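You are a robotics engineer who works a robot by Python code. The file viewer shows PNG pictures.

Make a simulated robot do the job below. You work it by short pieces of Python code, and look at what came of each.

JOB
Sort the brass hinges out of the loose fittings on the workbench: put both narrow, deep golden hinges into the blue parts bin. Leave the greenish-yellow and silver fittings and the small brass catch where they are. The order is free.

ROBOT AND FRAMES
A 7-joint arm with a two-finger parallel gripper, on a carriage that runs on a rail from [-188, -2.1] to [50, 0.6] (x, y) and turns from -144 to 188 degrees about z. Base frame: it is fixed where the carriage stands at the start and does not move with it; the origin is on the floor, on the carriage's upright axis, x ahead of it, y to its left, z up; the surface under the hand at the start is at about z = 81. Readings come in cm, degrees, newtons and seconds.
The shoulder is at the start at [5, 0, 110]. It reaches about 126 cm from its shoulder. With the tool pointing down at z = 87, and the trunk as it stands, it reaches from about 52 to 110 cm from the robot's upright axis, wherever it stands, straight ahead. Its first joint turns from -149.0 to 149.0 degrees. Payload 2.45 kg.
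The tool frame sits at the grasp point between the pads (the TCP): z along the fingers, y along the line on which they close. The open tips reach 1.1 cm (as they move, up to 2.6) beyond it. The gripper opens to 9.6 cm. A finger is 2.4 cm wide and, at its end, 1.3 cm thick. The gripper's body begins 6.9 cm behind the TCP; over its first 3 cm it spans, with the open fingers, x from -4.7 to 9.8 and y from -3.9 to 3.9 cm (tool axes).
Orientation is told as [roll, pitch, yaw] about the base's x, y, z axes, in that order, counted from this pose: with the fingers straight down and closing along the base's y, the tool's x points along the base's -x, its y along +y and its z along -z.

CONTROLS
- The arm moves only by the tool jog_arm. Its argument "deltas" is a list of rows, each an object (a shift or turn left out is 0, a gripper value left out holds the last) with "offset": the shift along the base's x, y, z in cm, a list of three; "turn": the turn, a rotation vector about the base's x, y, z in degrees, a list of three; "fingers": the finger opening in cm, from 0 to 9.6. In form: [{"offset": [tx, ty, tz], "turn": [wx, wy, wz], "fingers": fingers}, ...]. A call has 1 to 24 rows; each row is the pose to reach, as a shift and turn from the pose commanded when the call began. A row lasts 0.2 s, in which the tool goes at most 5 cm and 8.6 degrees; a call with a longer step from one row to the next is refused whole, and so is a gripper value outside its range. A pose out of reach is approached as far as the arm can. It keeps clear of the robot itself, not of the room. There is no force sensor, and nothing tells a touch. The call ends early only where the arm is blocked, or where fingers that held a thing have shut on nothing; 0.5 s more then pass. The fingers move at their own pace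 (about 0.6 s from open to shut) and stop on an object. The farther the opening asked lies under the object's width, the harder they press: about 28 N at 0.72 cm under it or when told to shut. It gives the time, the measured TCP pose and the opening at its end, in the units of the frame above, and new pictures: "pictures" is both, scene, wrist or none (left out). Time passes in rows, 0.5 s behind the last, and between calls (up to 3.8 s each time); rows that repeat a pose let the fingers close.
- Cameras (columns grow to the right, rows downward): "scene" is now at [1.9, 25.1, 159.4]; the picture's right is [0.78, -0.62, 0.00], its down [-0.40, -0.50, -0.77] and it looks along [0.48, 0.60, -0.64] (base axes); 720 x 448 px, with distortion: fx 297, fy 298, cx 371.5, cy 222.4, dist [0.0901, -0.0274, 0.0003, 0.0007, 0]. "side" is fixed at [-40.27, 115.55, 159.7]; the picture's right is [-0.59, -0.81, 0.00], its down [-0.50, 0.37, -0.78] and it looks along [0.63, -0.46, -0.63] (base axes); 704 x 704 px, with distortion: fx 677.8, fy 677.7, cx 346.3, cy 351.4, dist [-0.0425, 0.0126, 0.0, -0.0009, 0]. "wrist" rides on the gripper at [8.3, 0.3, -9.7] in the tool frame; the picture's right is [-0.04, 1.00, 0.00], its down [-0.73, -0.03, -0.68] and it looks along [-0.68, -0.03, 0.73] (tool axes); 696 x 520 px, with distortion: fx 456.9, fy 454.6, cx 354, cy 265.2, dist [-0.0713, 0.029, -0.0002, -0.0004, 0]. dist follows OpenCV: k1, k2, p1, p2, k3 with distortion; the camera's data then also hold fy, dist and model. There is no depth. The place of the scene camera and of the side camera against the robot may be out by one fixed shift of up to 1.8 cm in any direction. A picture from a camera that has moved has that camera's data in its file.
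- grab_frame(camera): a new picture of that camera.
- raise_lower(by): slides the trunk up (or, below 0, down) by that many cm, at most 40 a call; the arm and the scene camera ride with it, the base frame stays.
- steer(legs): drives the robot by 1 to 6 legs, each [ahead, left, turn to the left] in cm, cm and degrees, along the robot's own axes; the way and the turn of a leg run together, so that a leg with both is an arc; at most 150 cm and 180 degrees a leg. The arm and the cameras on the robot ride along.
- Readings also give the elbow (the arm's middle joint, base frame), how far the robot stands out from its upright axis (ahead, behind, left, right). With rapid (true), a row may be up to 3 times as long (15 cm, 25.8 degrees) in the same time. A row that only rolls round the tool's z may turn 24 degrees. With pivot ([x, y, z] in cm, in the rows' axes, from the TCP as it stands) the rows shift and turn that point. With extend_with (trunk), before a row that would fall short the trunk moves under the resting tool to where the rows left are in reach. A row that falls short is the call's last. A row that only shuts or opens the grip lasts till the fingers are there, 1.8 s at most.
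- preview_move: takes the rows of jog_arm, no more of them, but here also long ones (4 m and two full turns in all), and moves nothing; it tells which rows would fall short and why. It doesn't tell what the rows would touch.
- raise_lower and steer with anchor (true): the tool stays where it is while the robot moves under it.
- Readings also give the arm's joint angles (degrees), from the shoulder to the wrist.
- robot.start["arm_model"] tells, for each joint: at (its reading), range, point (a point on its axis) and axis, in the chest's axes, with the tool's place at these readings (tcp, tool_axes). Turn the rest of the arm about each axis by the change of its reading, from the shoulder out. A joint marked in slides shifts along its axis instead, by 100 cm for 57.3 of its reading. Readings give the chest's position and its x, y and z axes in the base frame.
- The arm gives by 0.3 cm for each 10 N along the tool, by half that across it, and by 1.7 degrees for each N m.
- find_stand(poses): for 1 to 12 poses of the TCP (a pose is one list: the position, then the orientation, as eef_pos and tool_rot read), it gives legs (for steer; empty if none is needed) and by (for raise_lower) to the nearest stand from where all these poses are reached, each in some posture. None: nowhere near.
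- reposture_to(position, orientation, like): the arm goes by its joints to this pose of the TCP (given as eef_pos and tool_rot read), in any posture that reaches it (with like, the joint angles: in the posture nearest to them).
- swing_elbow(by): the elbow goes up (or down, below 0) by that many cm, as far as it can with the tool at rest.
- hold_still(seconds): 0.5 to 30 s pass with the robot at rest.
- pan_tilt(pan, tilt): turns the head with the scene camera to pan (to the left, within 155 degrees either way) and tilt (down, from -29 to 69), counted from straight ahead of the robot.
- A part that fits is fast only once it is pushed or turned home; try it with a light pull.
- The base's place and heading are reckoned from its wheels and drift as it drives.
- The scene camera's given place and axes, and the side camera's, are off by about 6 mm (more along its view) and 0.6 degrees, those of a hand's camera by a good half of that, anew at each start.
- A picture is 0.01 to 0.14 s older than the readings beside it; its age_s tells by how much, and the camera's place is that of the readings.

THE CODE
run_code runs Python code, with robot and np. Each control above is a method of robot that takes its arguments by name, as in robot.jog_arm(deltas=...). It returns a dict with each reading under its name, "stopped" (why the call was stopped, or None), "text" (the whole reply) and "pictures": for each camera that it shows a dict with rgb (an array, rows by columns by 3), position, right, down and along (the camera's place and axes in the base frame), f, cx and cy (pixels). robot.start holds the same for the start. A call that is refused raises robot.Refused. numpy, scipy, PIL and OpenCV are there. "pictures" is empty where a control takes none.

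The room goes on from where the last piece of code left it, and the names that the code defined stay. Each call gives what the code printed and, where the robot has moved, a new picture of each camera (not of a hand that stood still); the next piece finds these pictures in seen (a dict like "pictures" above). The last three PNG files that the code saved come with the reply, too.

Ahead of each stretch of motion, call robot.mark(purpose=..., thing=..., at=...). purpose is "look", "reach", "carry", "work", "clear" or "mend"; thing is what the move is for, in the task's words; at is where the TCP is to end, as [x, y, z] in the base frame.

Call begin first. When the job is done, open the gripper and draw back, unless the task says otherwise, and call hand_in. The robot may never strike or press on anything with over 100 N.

Request:
begin()

```text
The code runs in /workdir/runs/start0.
time: 0.0
eef_pos: [60.66, 68.39, 120.18]
tool_rot: [0.1, 0.1, 0.0]
width: 9.6
joint angles: [-50.9, 109.9, 11.6, 15.7, 0.0, -109.9, 50.9]
elbow: [54.53, 61.08, 138.23]
trunk travel left (down, up): [-60.5, 10.5]
robot x, y, heading: [0.21, -0.02, 0.2]
stands out: [71.1, 209.1, 75.3, 21.9]
chest position: [-0.08, 0.03, 110.06]
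chest axes: [[1.0, 0.0, 0.0], [0.0, 1.0, 0.0], [0.0, 0.0, 1.0]]
head pan, tilt: [51.7, 40.0]
at 0 s; pictures: scene, wrist, side
```

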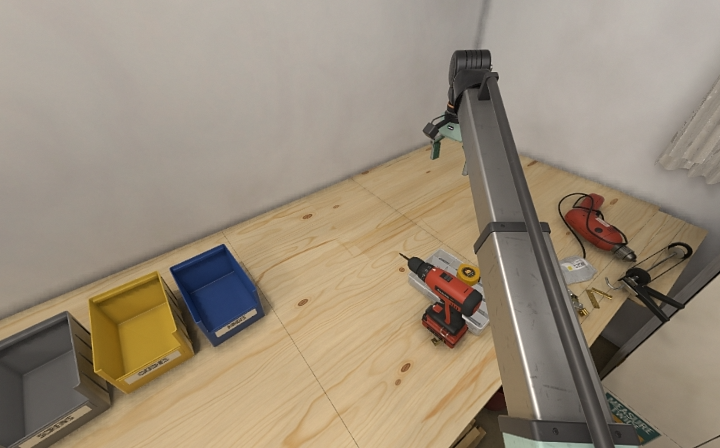

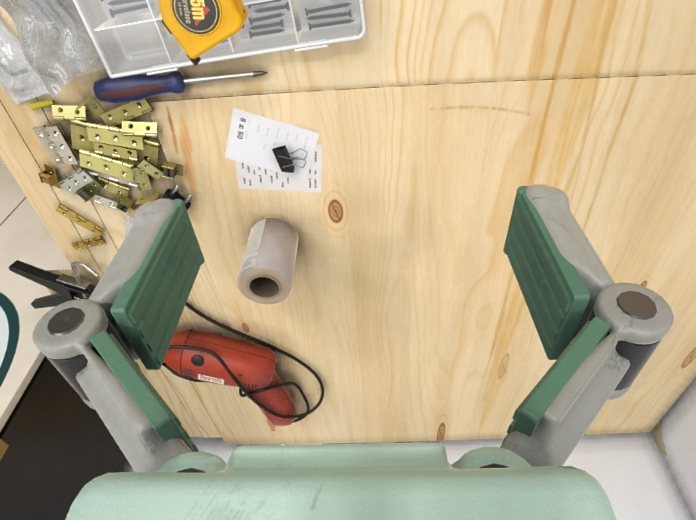

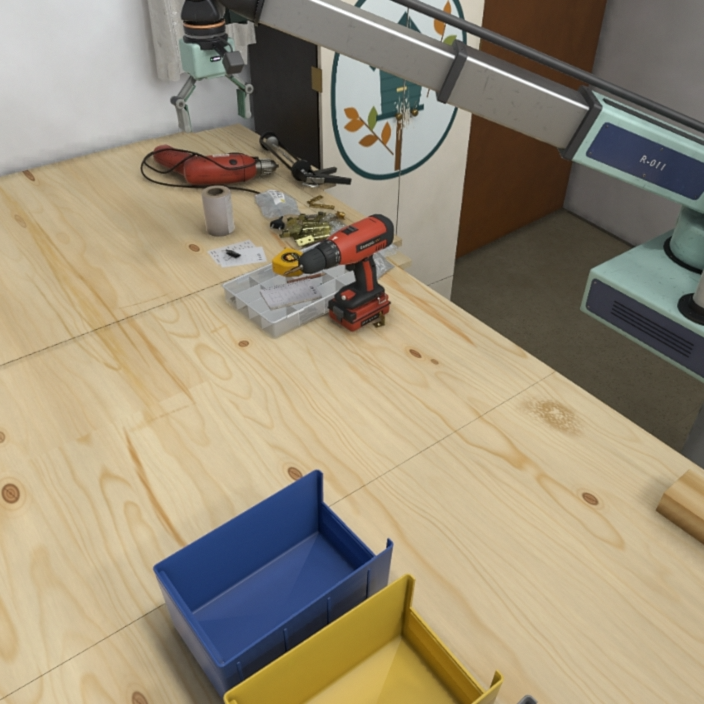

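```python
import cv2, json
from PIL import Image
s=robot.start
print(s.keys())
print(s['text'])
print(s['arm_model'])
for k,p in s['pictures'].items():
    print(k,{a:(b if a!='rgb' else b.shape) for a,b in p.items()})
def crop(p,box,sc,name):
    im=Image.fromarray(p['rgb'] if isinstance(p,dict) else p).crop(box)
    im=im.resize((int(im.width*sc),int(im.height*sc)),Image.BICUBIC); im.save(name)
P0=s['pictures']
crop(P0['wrist'],(0,70,220,290),4.5,'w.png')
crop(P0['side'],(240,170,380,270),7,'si.png')
crop(P0['scene'],(540,240,680,340),7,'sc.png')
```

```text
dict_keys(['stopped', 'text', 'time', 'eef_pos', 'tool_rot', 'width', 'joint angles', 'elbow', 'trunk travel left (down, up)', 'robot x, y, heading', 'stands out', 'chest position', 'chest axes', 'head pan, tilt', 'pictures', 'arm_model'])
time: 0.0
eef_pos: [60.66, 68.39, 120.18]
tool_rot: [0.1, 0.1, 0.0]
width: 9.6
joint angles: [-50.9, 109.9, 11.6, 15.7, 0.0, -109.9, 50.9]
elbow: [54.53, 61.08, 138.23]
trunk travel left (down, up): [-60.5, 10.5]
robot x, y, heading: [0.21, -0.02, 0.2]
stands out: [71.1, 209.1, 75.3, 21.9]
chest position: [-0.08, 0.03, 110.06]
chest axes: [[1.0, 0.0, 0.0], [0.0, 1.0, 0.0], [0.0, 0.0, 1.0]]
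head pan, tilt: [51.7, 40.0]
{'at': [-50.88, 109.88, 11.63, 15.69, -0.01, -109.88, 50.88], 'range': [[-147.0, 147.0], [38.0, 138.0], [0.0, 17.0], [0.0, 17.0], [-164.0, 164.0], [-115.0, 115.0], [-172.0, 172.0]], 'point': [[5.0, 0.0, -13.0], [5.0, 0.0, 0.0], [37.22, 39.62, 18.47], [54.65, 61.05, 28.46], [54.65, 61.05, 28.46], [60.58, 68.35, 31.86], [60.58, 68.35, 25.36]], 'axis': [[0.0, 0.0, -1.0], [0.7758, -0.6309, 0.0], [0.5933, 0.7296, 0.3401], [0.5933, 0.7296, 0.3401], [0.5933, 0.7296, 0.3401], [0.7758, -0.631, 0.0001], [0.0001, -0.0001, -1.0]], 'slides': [False, False, True, True, False, False, False], 'tcp': [60.58, 68.35, 10.2], 'tool_axes': [[-1.0, 0.0, -0.0001], [0.0, 1.0, -0.0001], [0.0001, -0.0001, -1.0]]}
scene {'position': array([  1.9,  25.1, 159.4]), 'right': array([ 0.7845, -0.6201,  0.    ]), 'down': array([-0.3984, -0.504 , -0.7663]), 'along': array([ 0.4752,  0.6012, -0.6425]), 'f': 297.0, 'cx': 371.5, 'cy': 222.4, 'fy': 298.0, 'dist': array([ 0.0901, -0.0274,  0.0003,  0.0007,  0.    ]), 'model': 'radial', 'age_s': 0.025, 'rgb': (448, 720, 3)}
wrist {'position': array([ 52.3 ,  68.74, 129.75]), 'right': array([ 0.0403,  0.9992, -0.0013]), 'down': array([ 0.7338, -0.0287,  0.6787]), 'along': array([ 0.6782, -0.0282, -0.7343]), 'f': 456.9, 'cx': 354.0, 'cy': 265.2, 'fy': 454.6, 'dist': array([-0.0713,  0.029 , -0.0002, -0.0004,  0.    ]), 'model': 'radial', 'age_s': 0.048, 'rgb': (520, 696, 3)}
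side {'position': array([-40.27, 115.55, 159.7 ]), 'right': array([-0.5926, -0.8055,  0.    ]), 'down': array([-0.5045,  0.3712, -0.7796]), 'along': array([ 0.6279, -0.462 , -0.6263]), 'f': 677.8, 'cx': 346.3, 'cy': 351.4, 'fy': 677.7, 'dist': array([-0.0425,  0.0126,  0.    , -0.0009,  0.    ]), 'model': 'radial', 'age_s': 0.047, 'rgb': (704, 704, 3)}
at 0 s; pictures: w.png, si.png, sc.png
```

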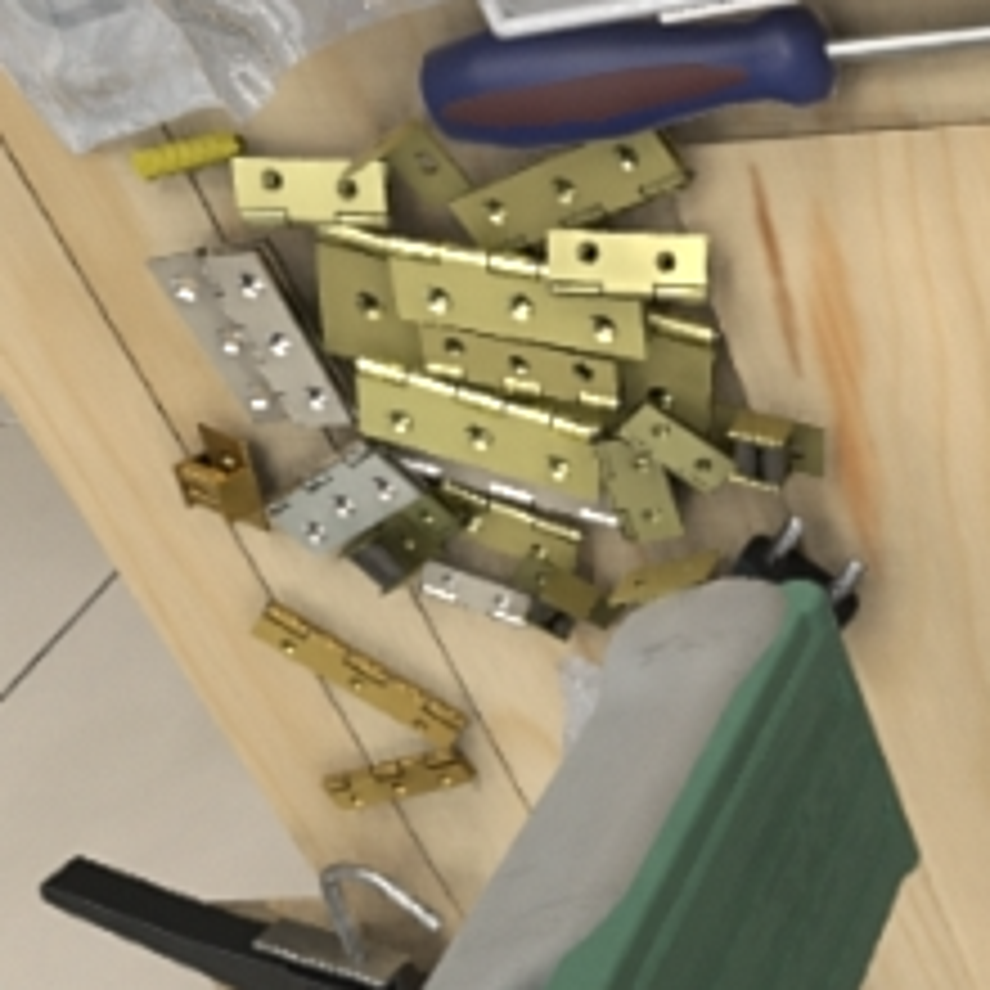

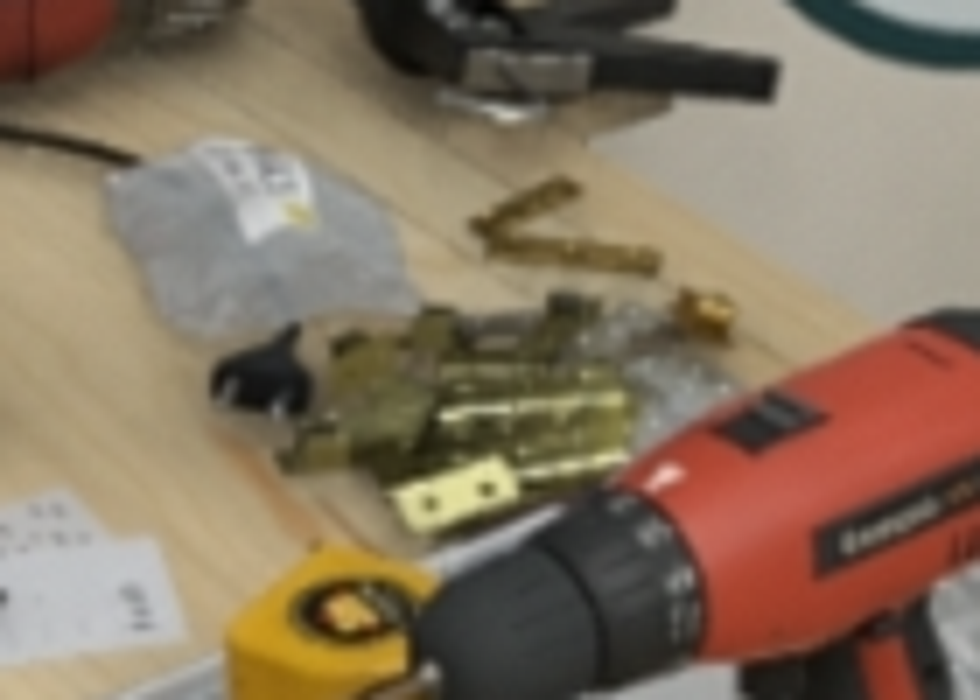

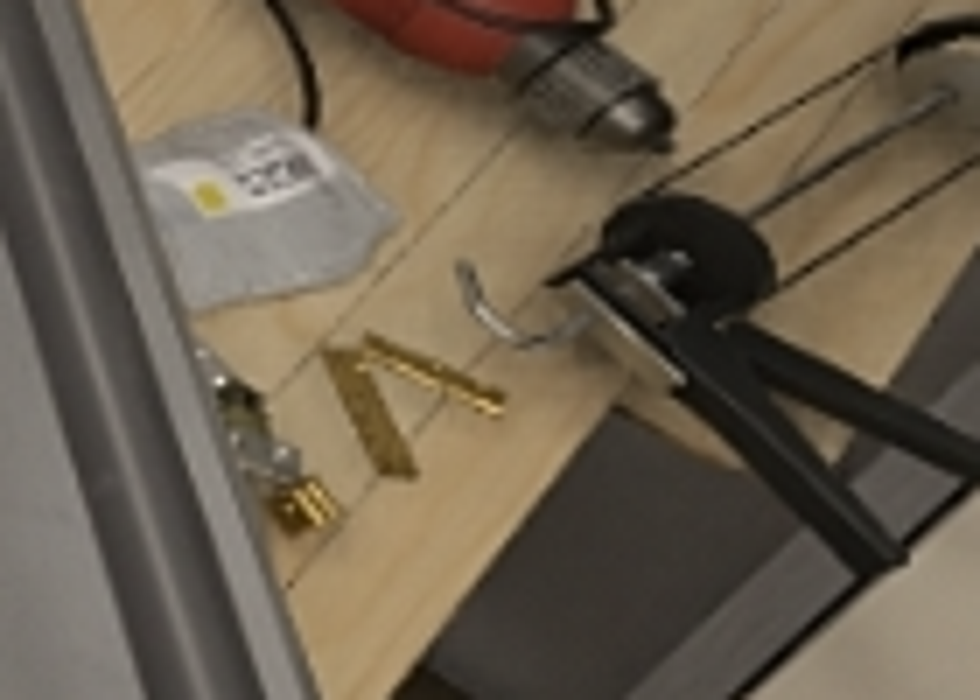

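```python
def K(p): return np.array([[p['f'],0,p['cx']],[0,p.get('fy',p['f']),p['cy']],[0,0,1.]])
def ray(p,uv):
    n=cv2.undistortPointsIter(np.array([[uv]],float),K(p),np.array(p['dist'],float),None,None,(3,100,1e-9))[0,0]
    d=n[0]*np.array(p['right'])+n[1]*np.array(p['down'])+np.array(p['along'])
    return np.array(p['position'],float),d/np.linalg.norm(d)
def onz(p,uv,z):
    o,d=ray(p,uv); return o+d*(z-o[2])/d[2]
def proj(p,X):
    R=np.array([p['right'],p['down'],p['along']]); X=np.atleast_2d(X).astype(float)
    c=(X-p['position'])@R.T
    return cv2.projectPoints(c,np.zeros(3),np.zeros(3),K(p),np.array(p['dist'],float))[0][:,0]
def tri(obs):
    A=np.zeros((3,3));b=np.zeros(3);rs=[ray(p,uv) for p,uv in obs]
    for o,d in rs:
        M=np.eye(3)-np.outer(d,d);A+=M;b+=M@o
    X=np.linalg.solve(A,b)
    return X.round(2),[round(float(np.linalg.norm(np.cross(X-o,d))),2) for o,d in rs]
np.set_printoptions(precision=2,suppress=True)
W=lambda x,y:(x/4.5-.5,70+y/4.5-.5); SI=lambda x,y:(240+x/7-.5,170+y/7-.5); SC=lambda x,y:(540+x/7-.5,240+y/7-.5)
pts={'A1':(W(262,618),SI(660,262),SC(400,475)),'A2':(W(458,732),SI(487,245),SC(340,352)),'B1':(W(330,793),SI(572,183),SC(503,403)),'B2':(W(472,765),SI(478,226),SC(366,348)),'catch':(W(220,480),SI(708,312),SC(305,505))}
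for k,(w,si,sc) in pts.items():
    print(k,tri([(P0['wrist'],w),(P0['side'],si),(P0['scene'],sc)]),tri([(P0['wrist'],w),(P0['scene'],sc)]),onz(P0['wrist'],w,81.3),onz(P0['side'],si,81.3),onz(P0['scene'],sc,81.3))
crop(P0['side'],(320,270,420,350),8,'si.png')
crop(P0['scene'],(150,230,290,360),7,'sc.png')
crop(P0['side'],(130,450,420,704),3.4,'si2.png')
```

```text
A1 (array([86.05, 26.81, 81.57]), [1.37, 0.47, 0.99]) (array([86.5 , 26.78, 80.91]), [1.15, 1.15]) [84.96 28.14 81.3 ] [87.03 25.79 81.3 ] [87.69 26.42 81.3 ]
A2 (array([90.64, 31.07, 81.64]), [1.41, 0.44, 1.02]) (array([91.14, 31.02, 80.93]), [1.19, 1.19]) [89.46 32.29 81.3 ] [91.85 30.05 81.3 ] [92.45 30.7  81.3 ]
B1 (array([92.95, 25.8 , 81.69]), [1.45, 0.42, 1.09]) (array([93.41, 25.75, 81.07]), [1.25, 1.25]) [91.7  27.07 81.3 ] [94.17 24.7  81.3 ] [95.   25.41 81.3 ]
B2 (array([92.18, 30.55, 81.41]), [1.54, 0.65, 0.95]) (array([92.95, 30.48, 80.34]), [1.18, 1.18]) [90.77 32.19 81.3 ] [93.31 29.47 81.3 ] [93.57 30.13 81.3 ]
catch (array([80.88, 28.45, 82.24]), [1.34, 0.47, 0.95]) (array([81.28, 28.44, 81.59]), [1.12, 1.12]) [80.29 29.2  81.3 ] [82.89 26.67 81.3 ] [83.09 28.08 81.3 ]
at 0 s; pictures: si.png, sc.png, si2.png
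```

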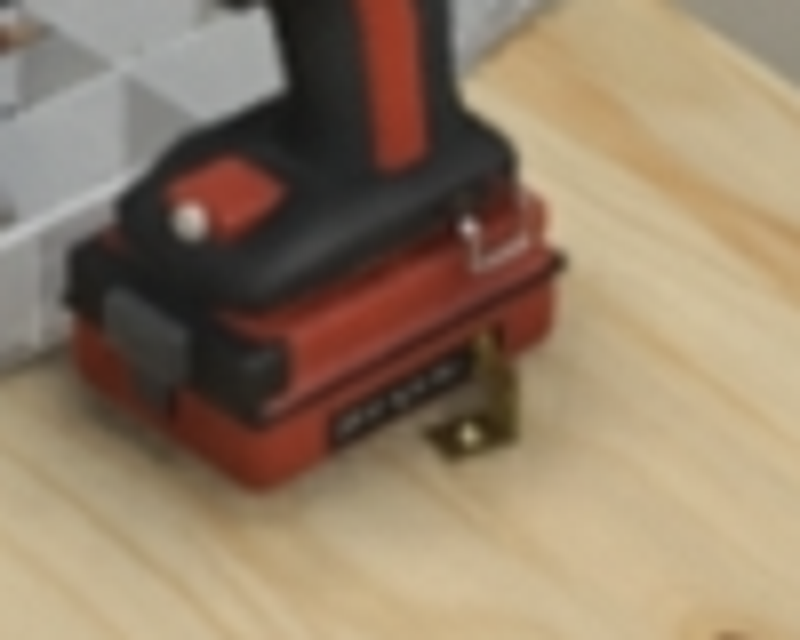

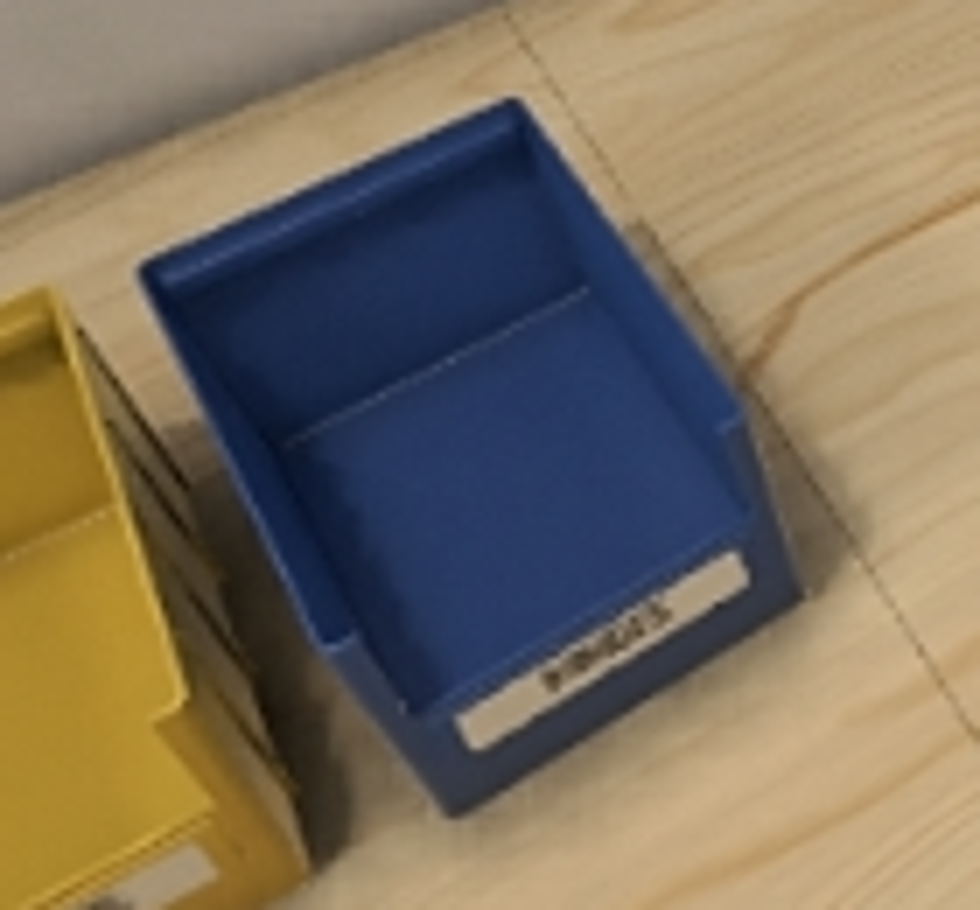

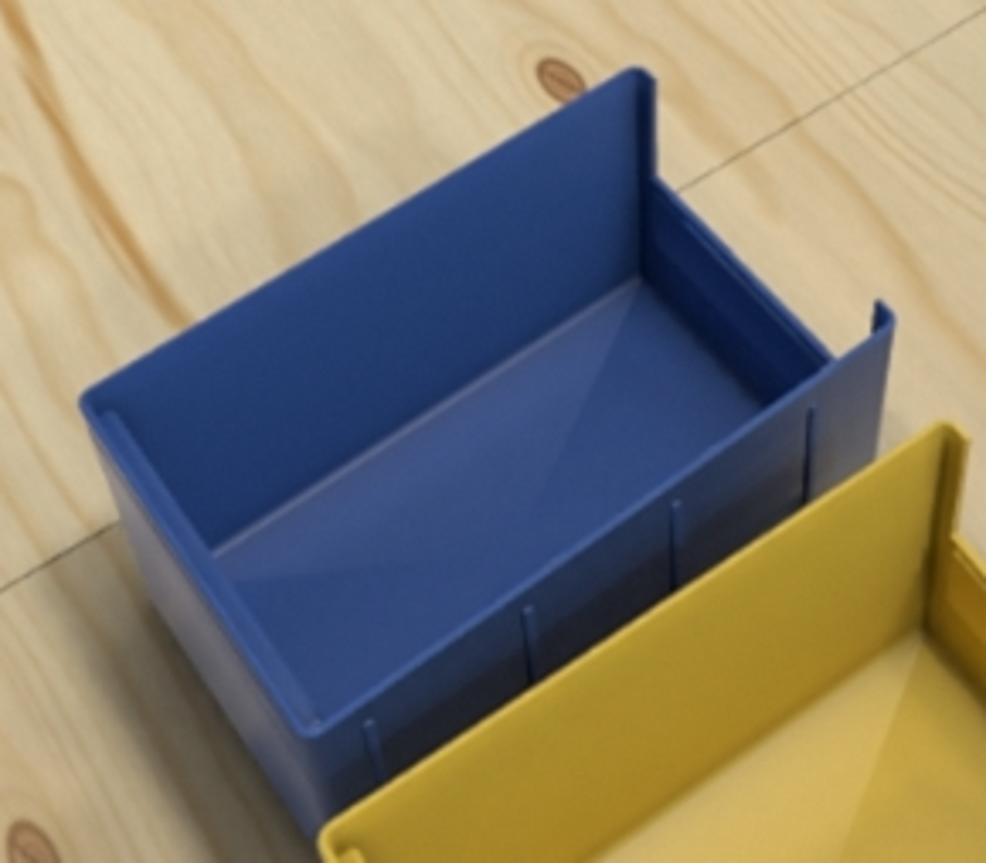

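```python
SC2=lambda x,y:(150+x/7-.5,230+y/7-.5); SI2=lambda x,y:(130+x/3.4-.5,450+y/3.4-.5)
for k,a,b in [('backL',(140,268),(310,735)),('backR',(518,97),(83,400)),('frontR',(745,412),(642,68)),('frontL',(325,648),(892,320)),('floor backR',(588,290),(190,565))]:
    print(k,tri([(P0['scene'],SC2(*a)),(P0['side'],SI2(*b))]))
for k,a,b in [('knot',(302,302),(295,472)),('knot2',(406,367),(415,353)),('drilltop',(478,296),(383,218)),('bit',(400,254),(274,270)),('tape',(470,271),(287,257)),('handle',SC(893,565),SI(775,78))]:
    print(k,tri([(P0['scene'],a),(P0['side'],b)]))
print('roll top',tri([(P0['wrist'],(263,287)),(P0['side'],(216,191))]))
print('handle',tri([(P0['wrist'],W(58,875)),(P0['scene'],SC(893,565))]))
print('knot',tri([(P0['wrist'],(336,210)),(P0['side'],(194,247))]))
A=np.array([87.5,30,82.5]);B=np.array([91.5,29,82.5])
for yaw in [-135,-90,-45,0,45,90,100,135]:
    print(yaw,[ {k:v for k,v in robot.find_stand(poses=[list(X)+[0,0,yaw]]).items() if k in('legs','by')} for X in (A,B,[12,82,88])])
```

```text
backL (array([ -6.78, 106.4 ,  93.7 ]), [0.04, 0.04])
backR (array([  7.82, 107.1 ,  93.69]), [0.19, 0.19])
frontR (array([ 8.83, 84.09, 93.72]), [0.23, 0.23])
frontL (array([-5.69, 83.6 , 93.71]), [0.01, 0.01])
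floor backR (array([  7.1 , 105.43,  82.75]), [0.22, 0.22])
knot (array([19.21, 81.39, 81.62]), [0.01, 0.01])
knot2 (array([30.86, 47.64, 81.11]), [0.2, 0.2])
drilltop (array([ 47.39,  43.13, 100.85]), [0.66, 0.66])
bit (array([45.7 , 67.01, 98.06]), [0.64, 0.64])
tape (array([63.58, 54.36, 88.33]), [0.25, 0.25])
handle (array([97.58, 13.11, 81.45]), [0.43, 0.43])
roll top (array([87.99, 56.98, 94.15]), [0.17, 0.17])
handle (array([97.46, 13.5 , 80.32]), [1.4, 1.4])
knot (array([85.04, 65.14, 84.19]), [0.04, 0.04])
-135 [{'legs': [[6.4, 0.07, 0.0]], 'by': 0.0}, {'legs': [[13.9, 0.16, 0.0]], 'by': 0.0}, {'legs': [], 'by': 0.0}]
-90 [{'legs': [[6.4, 0.07, 0.0]], 'by': 0.0}, {'legs': [[13.9, 0.16, 0.0]], 'by': 0.0}, {'legs': [[-6.65, -0.07, 0.0]], 'by': 0.0}]
-45 [{'legs': [[6.4, 0.07, 0.0]], 'by': 0.0}, {'legs': [[13.9, 0.16, 0.0]], 'by': 0.0}, {'legs': [], 'by': 0.0}]
0 [{'legs': [[6.4, 0.07, 0.0]], 'by': 0.0}, {'legs': [[13.9, 0.16, 0.0]], 'by': 0.0}, {'legs': [], 'by': 0.0}]
45 [{'legs': [[6.4, 0.07, 0.0]], 'by': 0.0}, {'legs': [[13.9, 0.16, 0.0]], 'by': 0.0}, {'legs': [], 'by': 0.0}]
90 [{'legs': [[6.4, 0.07, 0.0]], 'by': 0.0}, {'legs': [[13.9, 0.16, 0.0]], 'by': 0.0}, {'legs': [], 'by': 0.0}]
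100 [{'legs': [[6.4, 0.07, 0.0]], 'by': 0.0}, {'legs': [[13.9, 0.16, 0.0]], 'by': 0.0}, {'legs': [], 'by': 0.0}]
135 [{'legs': [[6.4, 0.07, 0.0]], 'by': 0.0}, {'legs': [[13.9, 0.16, 0.0]], 'by': 0.0}, {'legs': [], 'by': 0.0}]
at 0 s; pictures: scene, wrist, side
```

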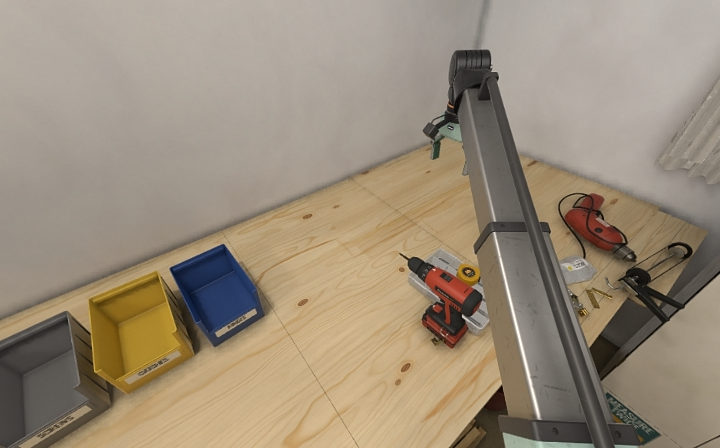

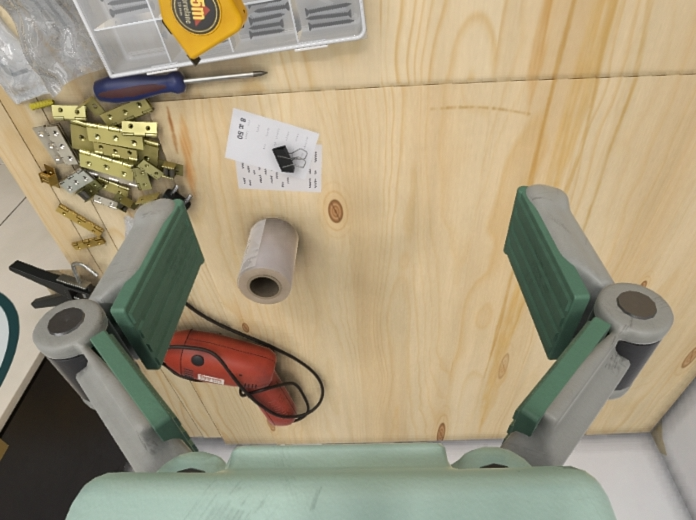

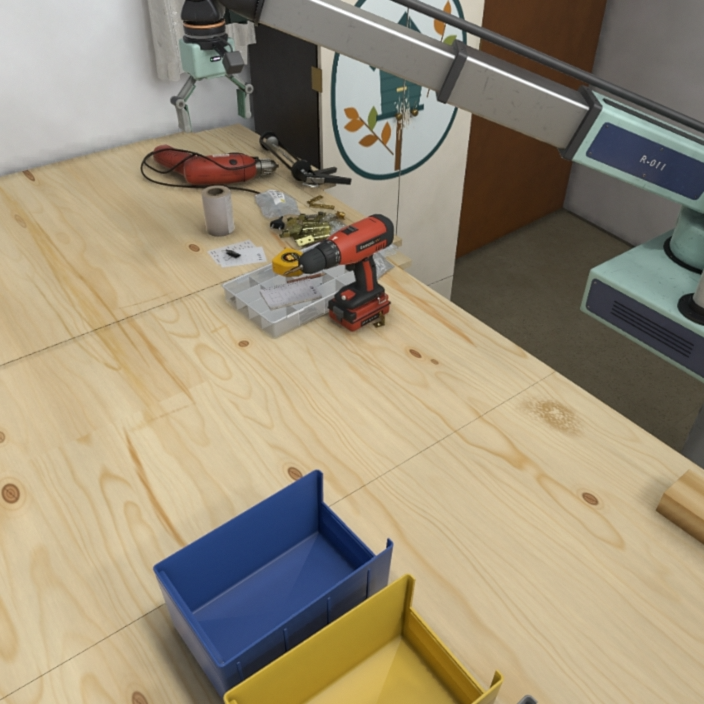

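```python
from scipy.spatial.transform import Rotation as Rot
from scipy.interpolate import PchipInterpolator
cmd=np.array([60.66,68.39,120.18,0.0,9.6])  # x,y,z,yaw,fingers
def plan(wps,start=None,vmax=4.2,wmax=7.5,nmin=3):
    st=cmd if start is None else np.array(start,float)
    Q=np.array([st]+[np.array(w,float) for w in wps])
    d=np.maximum(np.linalg.norm(np.diff(Q[:,:3],axis=0),axis=1)/vmax,np.abs(np.diff(Q[:,3]))/wmax)+1e-6
    s=np.r_[0,np.cumsum(d)];f=PchipInterpolator(s,Q)
    u=np.linspace(0,s[-1],600);D=f(u)
    dd=np.maximum(np.linalg.norm(np.diff(D[:,:3],axis=0),axis=1)/vmax,np.abs(np.diff(D[:,3]))/wmax)+1e-9
    S=np.r_[0,np.cumsum(dd)];L=S[-1]
    n=nmin
    while True:
        i=np.arange(n);v=np.minimum(1,np.minimum((i+1)/3,(n-i)/3.5))
        if v.sum()>=L:break
        n+=1
    t=np.cumsum(v)/v.sum()*L
    return f(np.interp(t,S,u))
def rows(T): return [{'offset':[float(x) for x in q[:3]-cmd[:3]],'turn':[0,0,float(q[3]-cmd[3])],'fingers':float(np.clip(q[4],0,9.6))} for q in T]
def go(T,pictures='wrist'):
    global cmd
    kw={} if pictures is None else {'pictures':pictures}
    r=robot.jog_arm(deltas=rows(T),**kw)
    cmd=np.array(T[-1],float)
    print(r['stopped'],r['time'],r['eef_pos'],r['tool_rot'],r['width'],r['joint angles'],r['chest position'])
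    return r
T=plan([[87.3,30.2,93,43,3.6]])
print(len(T));print(robot.preview_move(deltas=rows(T))['text'])
print(robot.preview_move(deltas=rows(np.array([[87.3,30.2,93,43,3.6],[87.3,30.2,83.5,43,3.6],[87.3,30.2,100,43,3.6],[65,65,108,60,3.6],[1,96,104,92,3.6],[1,96,85,92,3.6],[1,96,104,92,3.6],[65,65,108,95,3.6],[91.5,29,100,100,3.6],[91.5,29,83.5,100,3.6]])))['text'])
```

```text
16
every row is in reach
every row is in reach
at 0 s; pictures: scene, wrist, side
```

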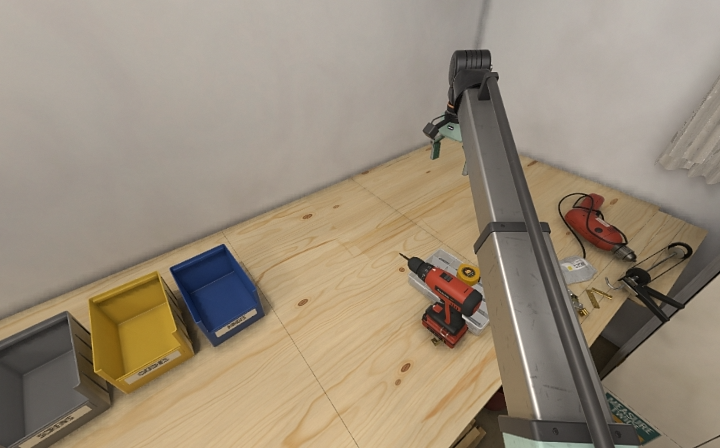

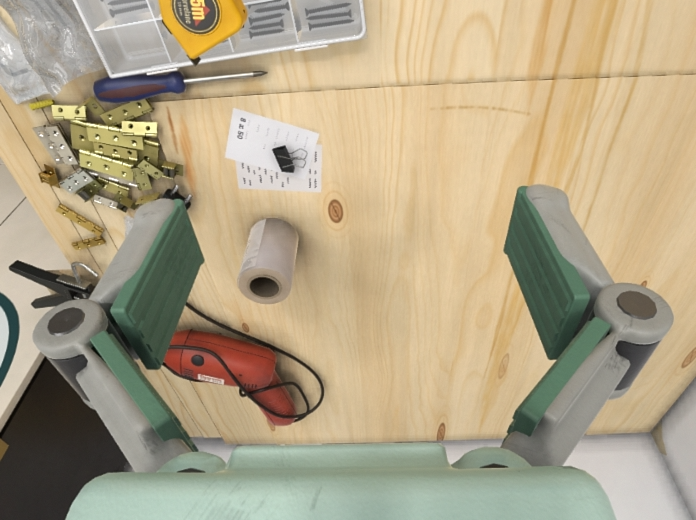

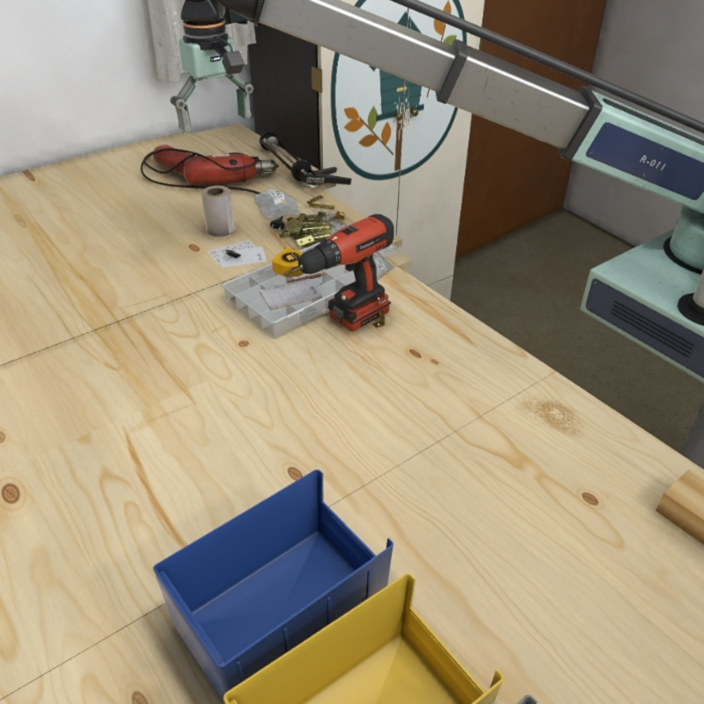

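```python
robot.mark(purpose='reach',thing='longer narrow golden hinge',at=[86.4,29.4,91])
T=plan([[82,36.5,99,36,4.4],[86.4,29.4,91,43,3.6]])
r1=go(T,'both')
P1={k:robot.grab_frame(camera=k)['pictures'][k] for k in('wrist','scene','side')}
print({a:b for a,b in P1['wrist'].items() if a!='rgb'})
crop(P1['wrist'],(200,20,520,300),3.4,'w.png')
```

```text
None 4.0 [86.32, 29.41, 91.03] [0.0, 0.1, 42.7] 3.48 [-19.8, 91.8, 9.8, 13.4, 0.1, -91.8, -23.0] [-0.08, 0.03, 110.06]
{'position': array([ 80.13,  24.01, 100.63]), 'right': array([-0.65,  0.76,  0.  ]), 'down': array([0.56, 0.48, 0.68]), 'along': array([ 0.52,  0.44, -0.73]), 'f': 456.9, 'cx': 354.0, 'cy': 265.2, 'fy': 454.6, 'dist': array([-0.07,  0.03, -0.  , -0.  ,  0.  ]), 'model': 'radial', 'age_s': 0.034}
at 4 s; pictures: scene, wrist, side, w.png
```

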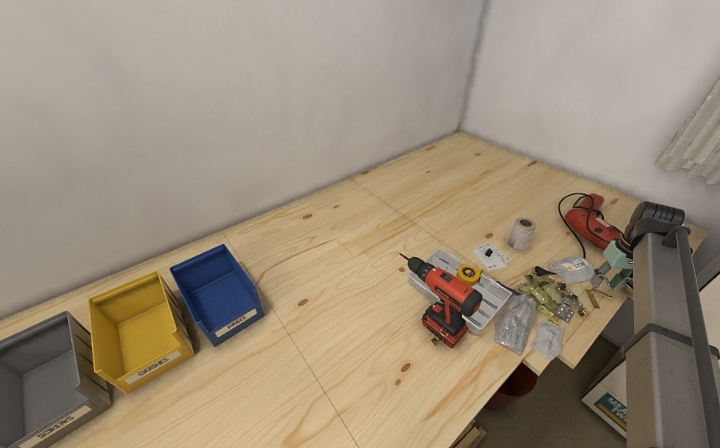

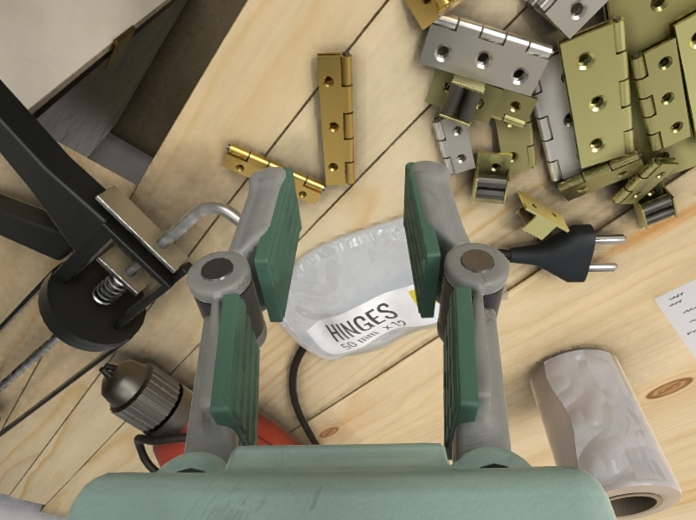

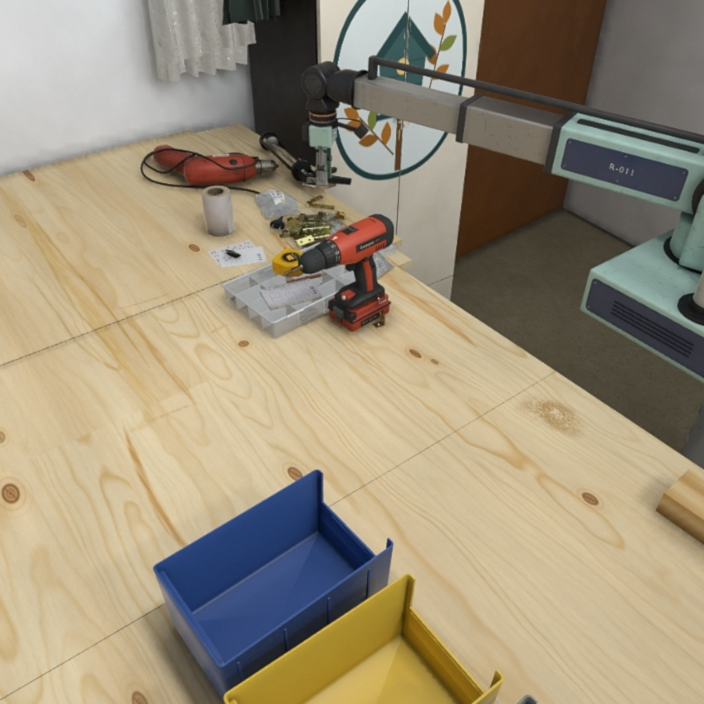

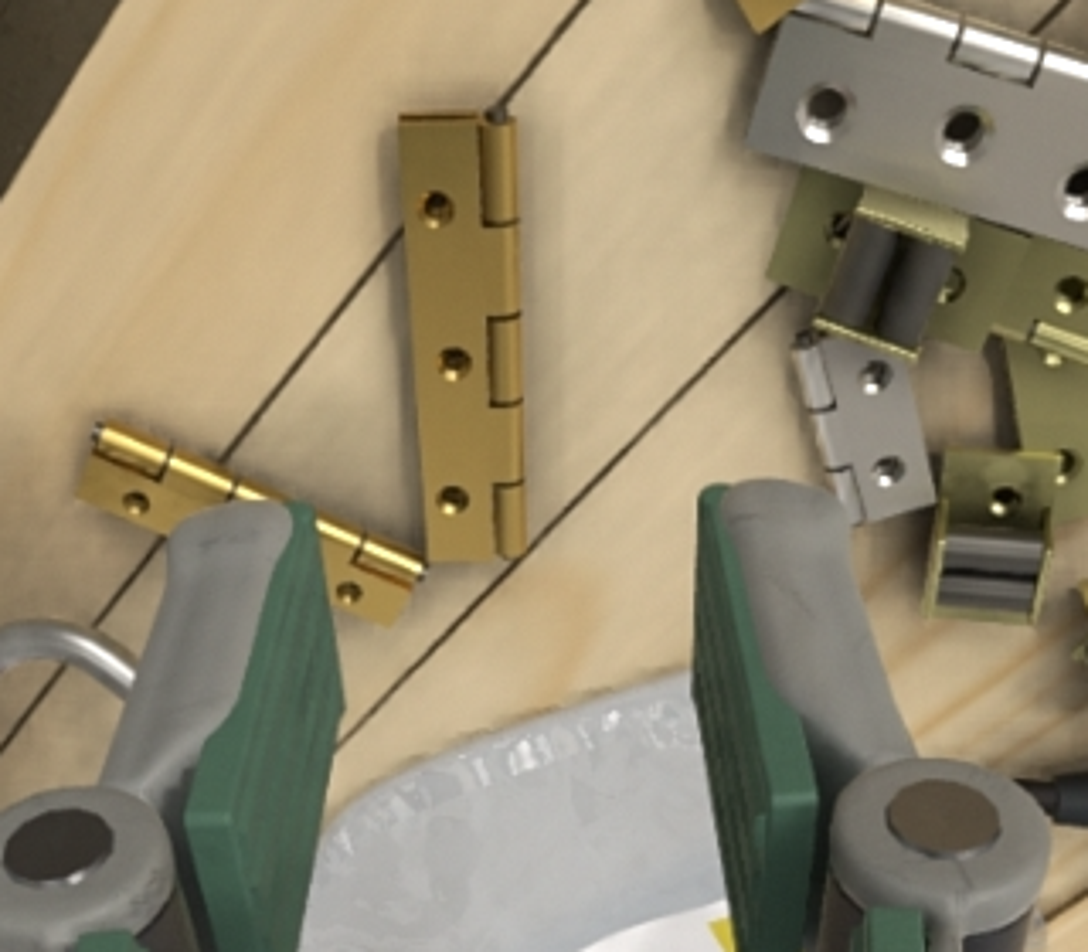

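```python
W1=lambda x,y:(200+x/3.4-.5,20+y/3.4-.5)
w0,w1=P0['wrist'],P1['wrist']
for k,a,b in [('Ah1',(289,643),(436,208)),('Ah2',(357,682),(454,364)),('Ah3',(420,724),(452,499)),('Bh1',(357,801),(135,503)),('Bh3',(441,779),(349,594)),('S1',(314,530),(826,108)),('S2',(344,504),(962,132)),('s1',(447,581),(874,376)),('s2',(503,601),(887,471))]:
    print(k,tri([(w0,W(*a)),(w1,W1(*b))]))
print('knot',tri([(w0,(335.5,210)),(w1,(671,387.5))]))
for z in (81,81.4):
    print(z)
    for k,b in [('A nl',(400,120)),('A nr',(517,120)),('A fl',(428,561)),('A fr',(526,556)),('B1k',(103,421)),('B1e',(76,494)),('B2k',(426,560)),('B2e',(391,628))]:
        print(k,onz(w1,W1(*b),z))
def toolR(rpy): return Rot.from_euler('xyz',rpy,degrees=True).as_matrix()@np.diag([-1,1,-1.])
def intool(p,r):
    R=toolR(r['tool_rot']);q=dict(p);q['position']=R.T@(p['position']-np.array(r['eef_pos']))
    for k in('right','down','along'):q[k]=R.T@p[k]
    return q
wt=intool(w1,r1);print(wt['position'],wt['right'].round(4).tolist(),wt['along'].round(4).tolist())
def ony(p,uv,y):
    o,d=ray(p,uv);return o+d*(y-o[1])/d[1]
def onx(p,uv,x):
    o,d=ray(p,uv);return o+d*(x-o[0])/d[0]
for k,b,y,x in [('L near',(312,508),-1.74,1.1),('L far',(344,708),-1.74,-1.1),('R near',(699,492),1.74,1.1),('R far',(692,692),1.74,-1.1)]:
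    print(k,ony(wt,W1(*b),y),onx(wt,W1(*b),x))
crop(P1['scene'],(480,240,640,370),6.5,'sc.png')
crop(w1,(400,0,696,290),3.5,'w.png')
```

```text
Ah1 (array([86.46, 27.96, 80.61]), [0.08, 0.08])
Ah2 (array([87.96, 29.47, 80.69]), [0.09, 0.09])
Ah3 (array([89.63, 30.76, 80.72]), [0.08, 0.08])
Bh1 (array([92.67, 27.27, 80.69]), [0.09, 0.09])
Bh3 (array([91.82, 30.55, 80.83]), [0.12, 0.12])
S1 (array([82.36, 30.78, 80.83]), [0.03, 0.03])
S2 (array([81.44, 32.2 , 81.01]), [0.02, 0.02])
s1 (array([84.34, 33.94, 80.79]), [0.05, 0.05])
s2 (array([85.21, 35.26, 80.68]), [0.07, 0.07])
knot (array([87.62, 64.83, 80.72]), [0.05, 0.05])
81
A nl [85.84 26.9  81.  ]
A nr [84.92 27.99 81.  ]
A fl [90.63 31.09 81.  ]
A fr [89.62 32.13 81.  ]
B1k [91.73 26.21 81.  ]
B1e [93.   26.51 81.  ]
B2k [90.63 31.05 81.  ]
B2e [91.95 31.4  81.  ]
81.4
A nl [85.73 26.84 81.4 ]
A nr [84.83 27.91 81.4 ]
A fl [90.41 30.94 81.4 ]
A fr [89.43 31.97 81.4 ]
B1k [91.5  26.17 81.4 ]
B1e [92.74 26.46 81.4 ]
B2k [90.42 30.91 81.4 ]
B2e [91.71 31.25 81.4 ]
[ 8.23  0.23 -9.59] [-0.0396, 0.9992, -0.0009] [-0.6795, -0.0262, 0.7332]
L near [ 1.75 -1.74  1.38] [ 1.1  -1.94  2.49]
L far [-0.38 -1.74  1.48] [-1.1 -1.9  2.4]
R near [-0.26  1.74  4.84] [1.1  1.5  2.53]
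R far [-2.85  1.74  4.74] [-1.1   1.5   2.48]
at 4 s; pictures: sc.png, w.png
```

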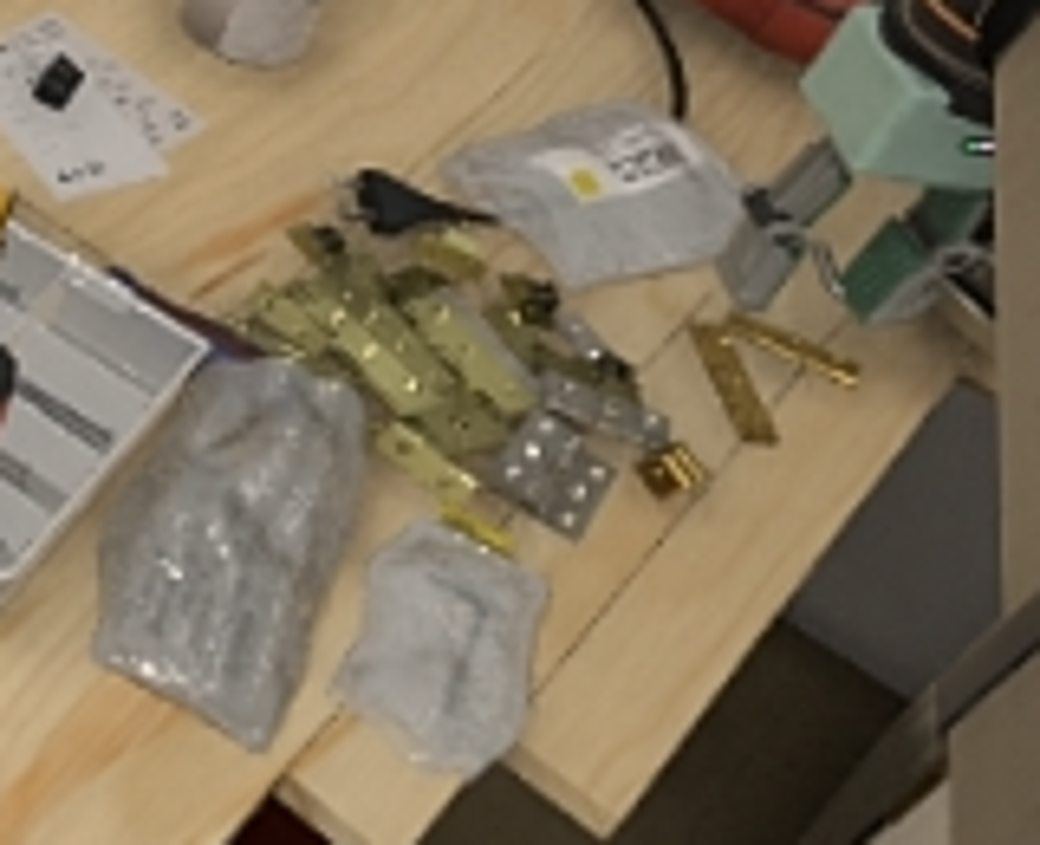

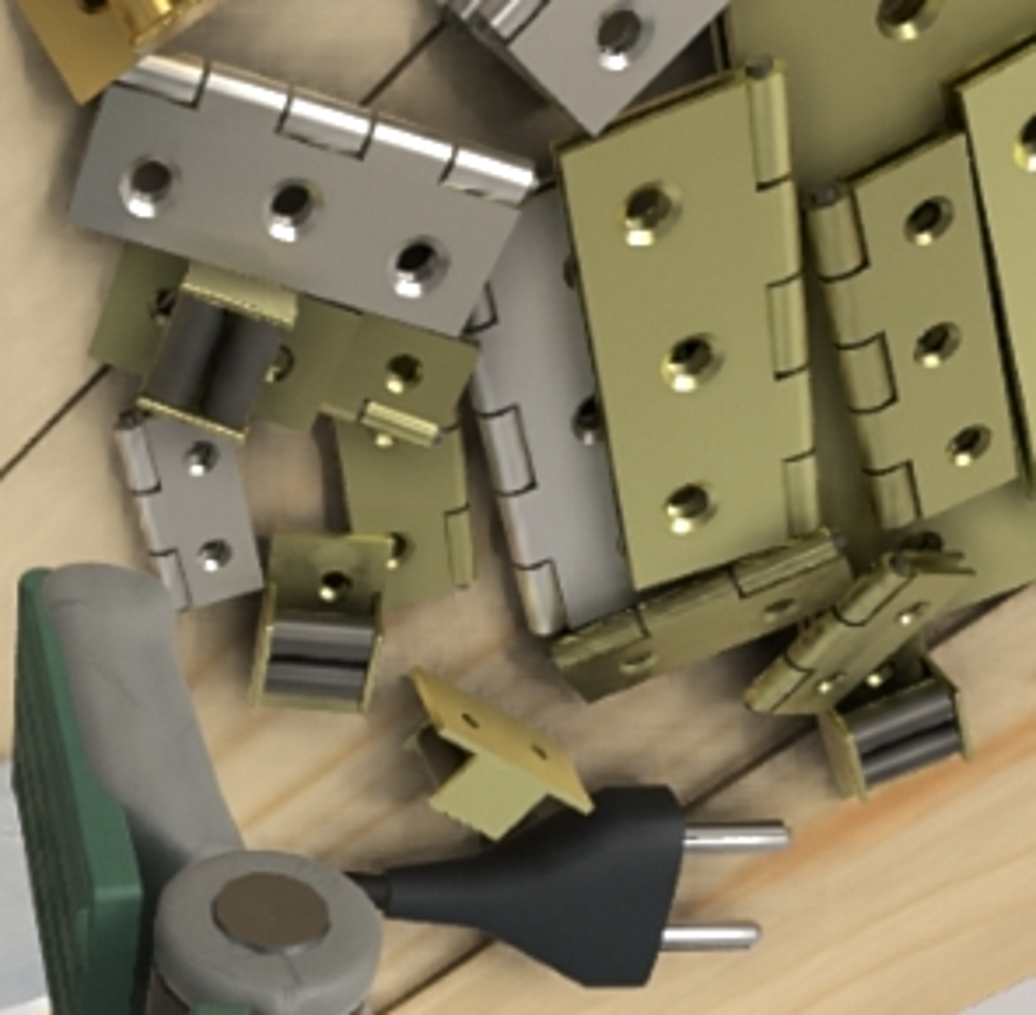

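```python
for b in [(768,272),(748,143),(795,350)]: print(onz(w1,W1(*b),80.8))
ya=41.4;u=np.array([np.cos(np.radians(ya)),np.sin(np.radians(ya))]);v=np.array([-u[1],u[0]])
gA=np.array([87.83,29.59])-0.3*u+0.2*v
print(gA)
robot.mark(purpose='reach',thing='longer narrow golden hinge',at=[*gA,85.2])
r2=go(plan([[*gA,85.2,ya+0.2,2.9]]),'wrist')
w2=robot.grab_frame(camera='wrist')['pictures']['wrist']
crop(w2,(200,20,520,300),3.4,'w.png')
```

```text
[84.31 31.78 80.8 ]
[83.32 30.38 80.8 ]
[84.84 32.85 80.8 ]
[87.47 29.54]
None 5.4 [87.38, 29.5, 85.07] [0.1, 0.1, 41.7] 2.98 [-19.7, 88.0, 10.2, 13.7, 0.1, -88.1, -22.0] [-0.08, 0.03, 110.06]
at 5 s; pictures: scene, wrist, side, w.png
```

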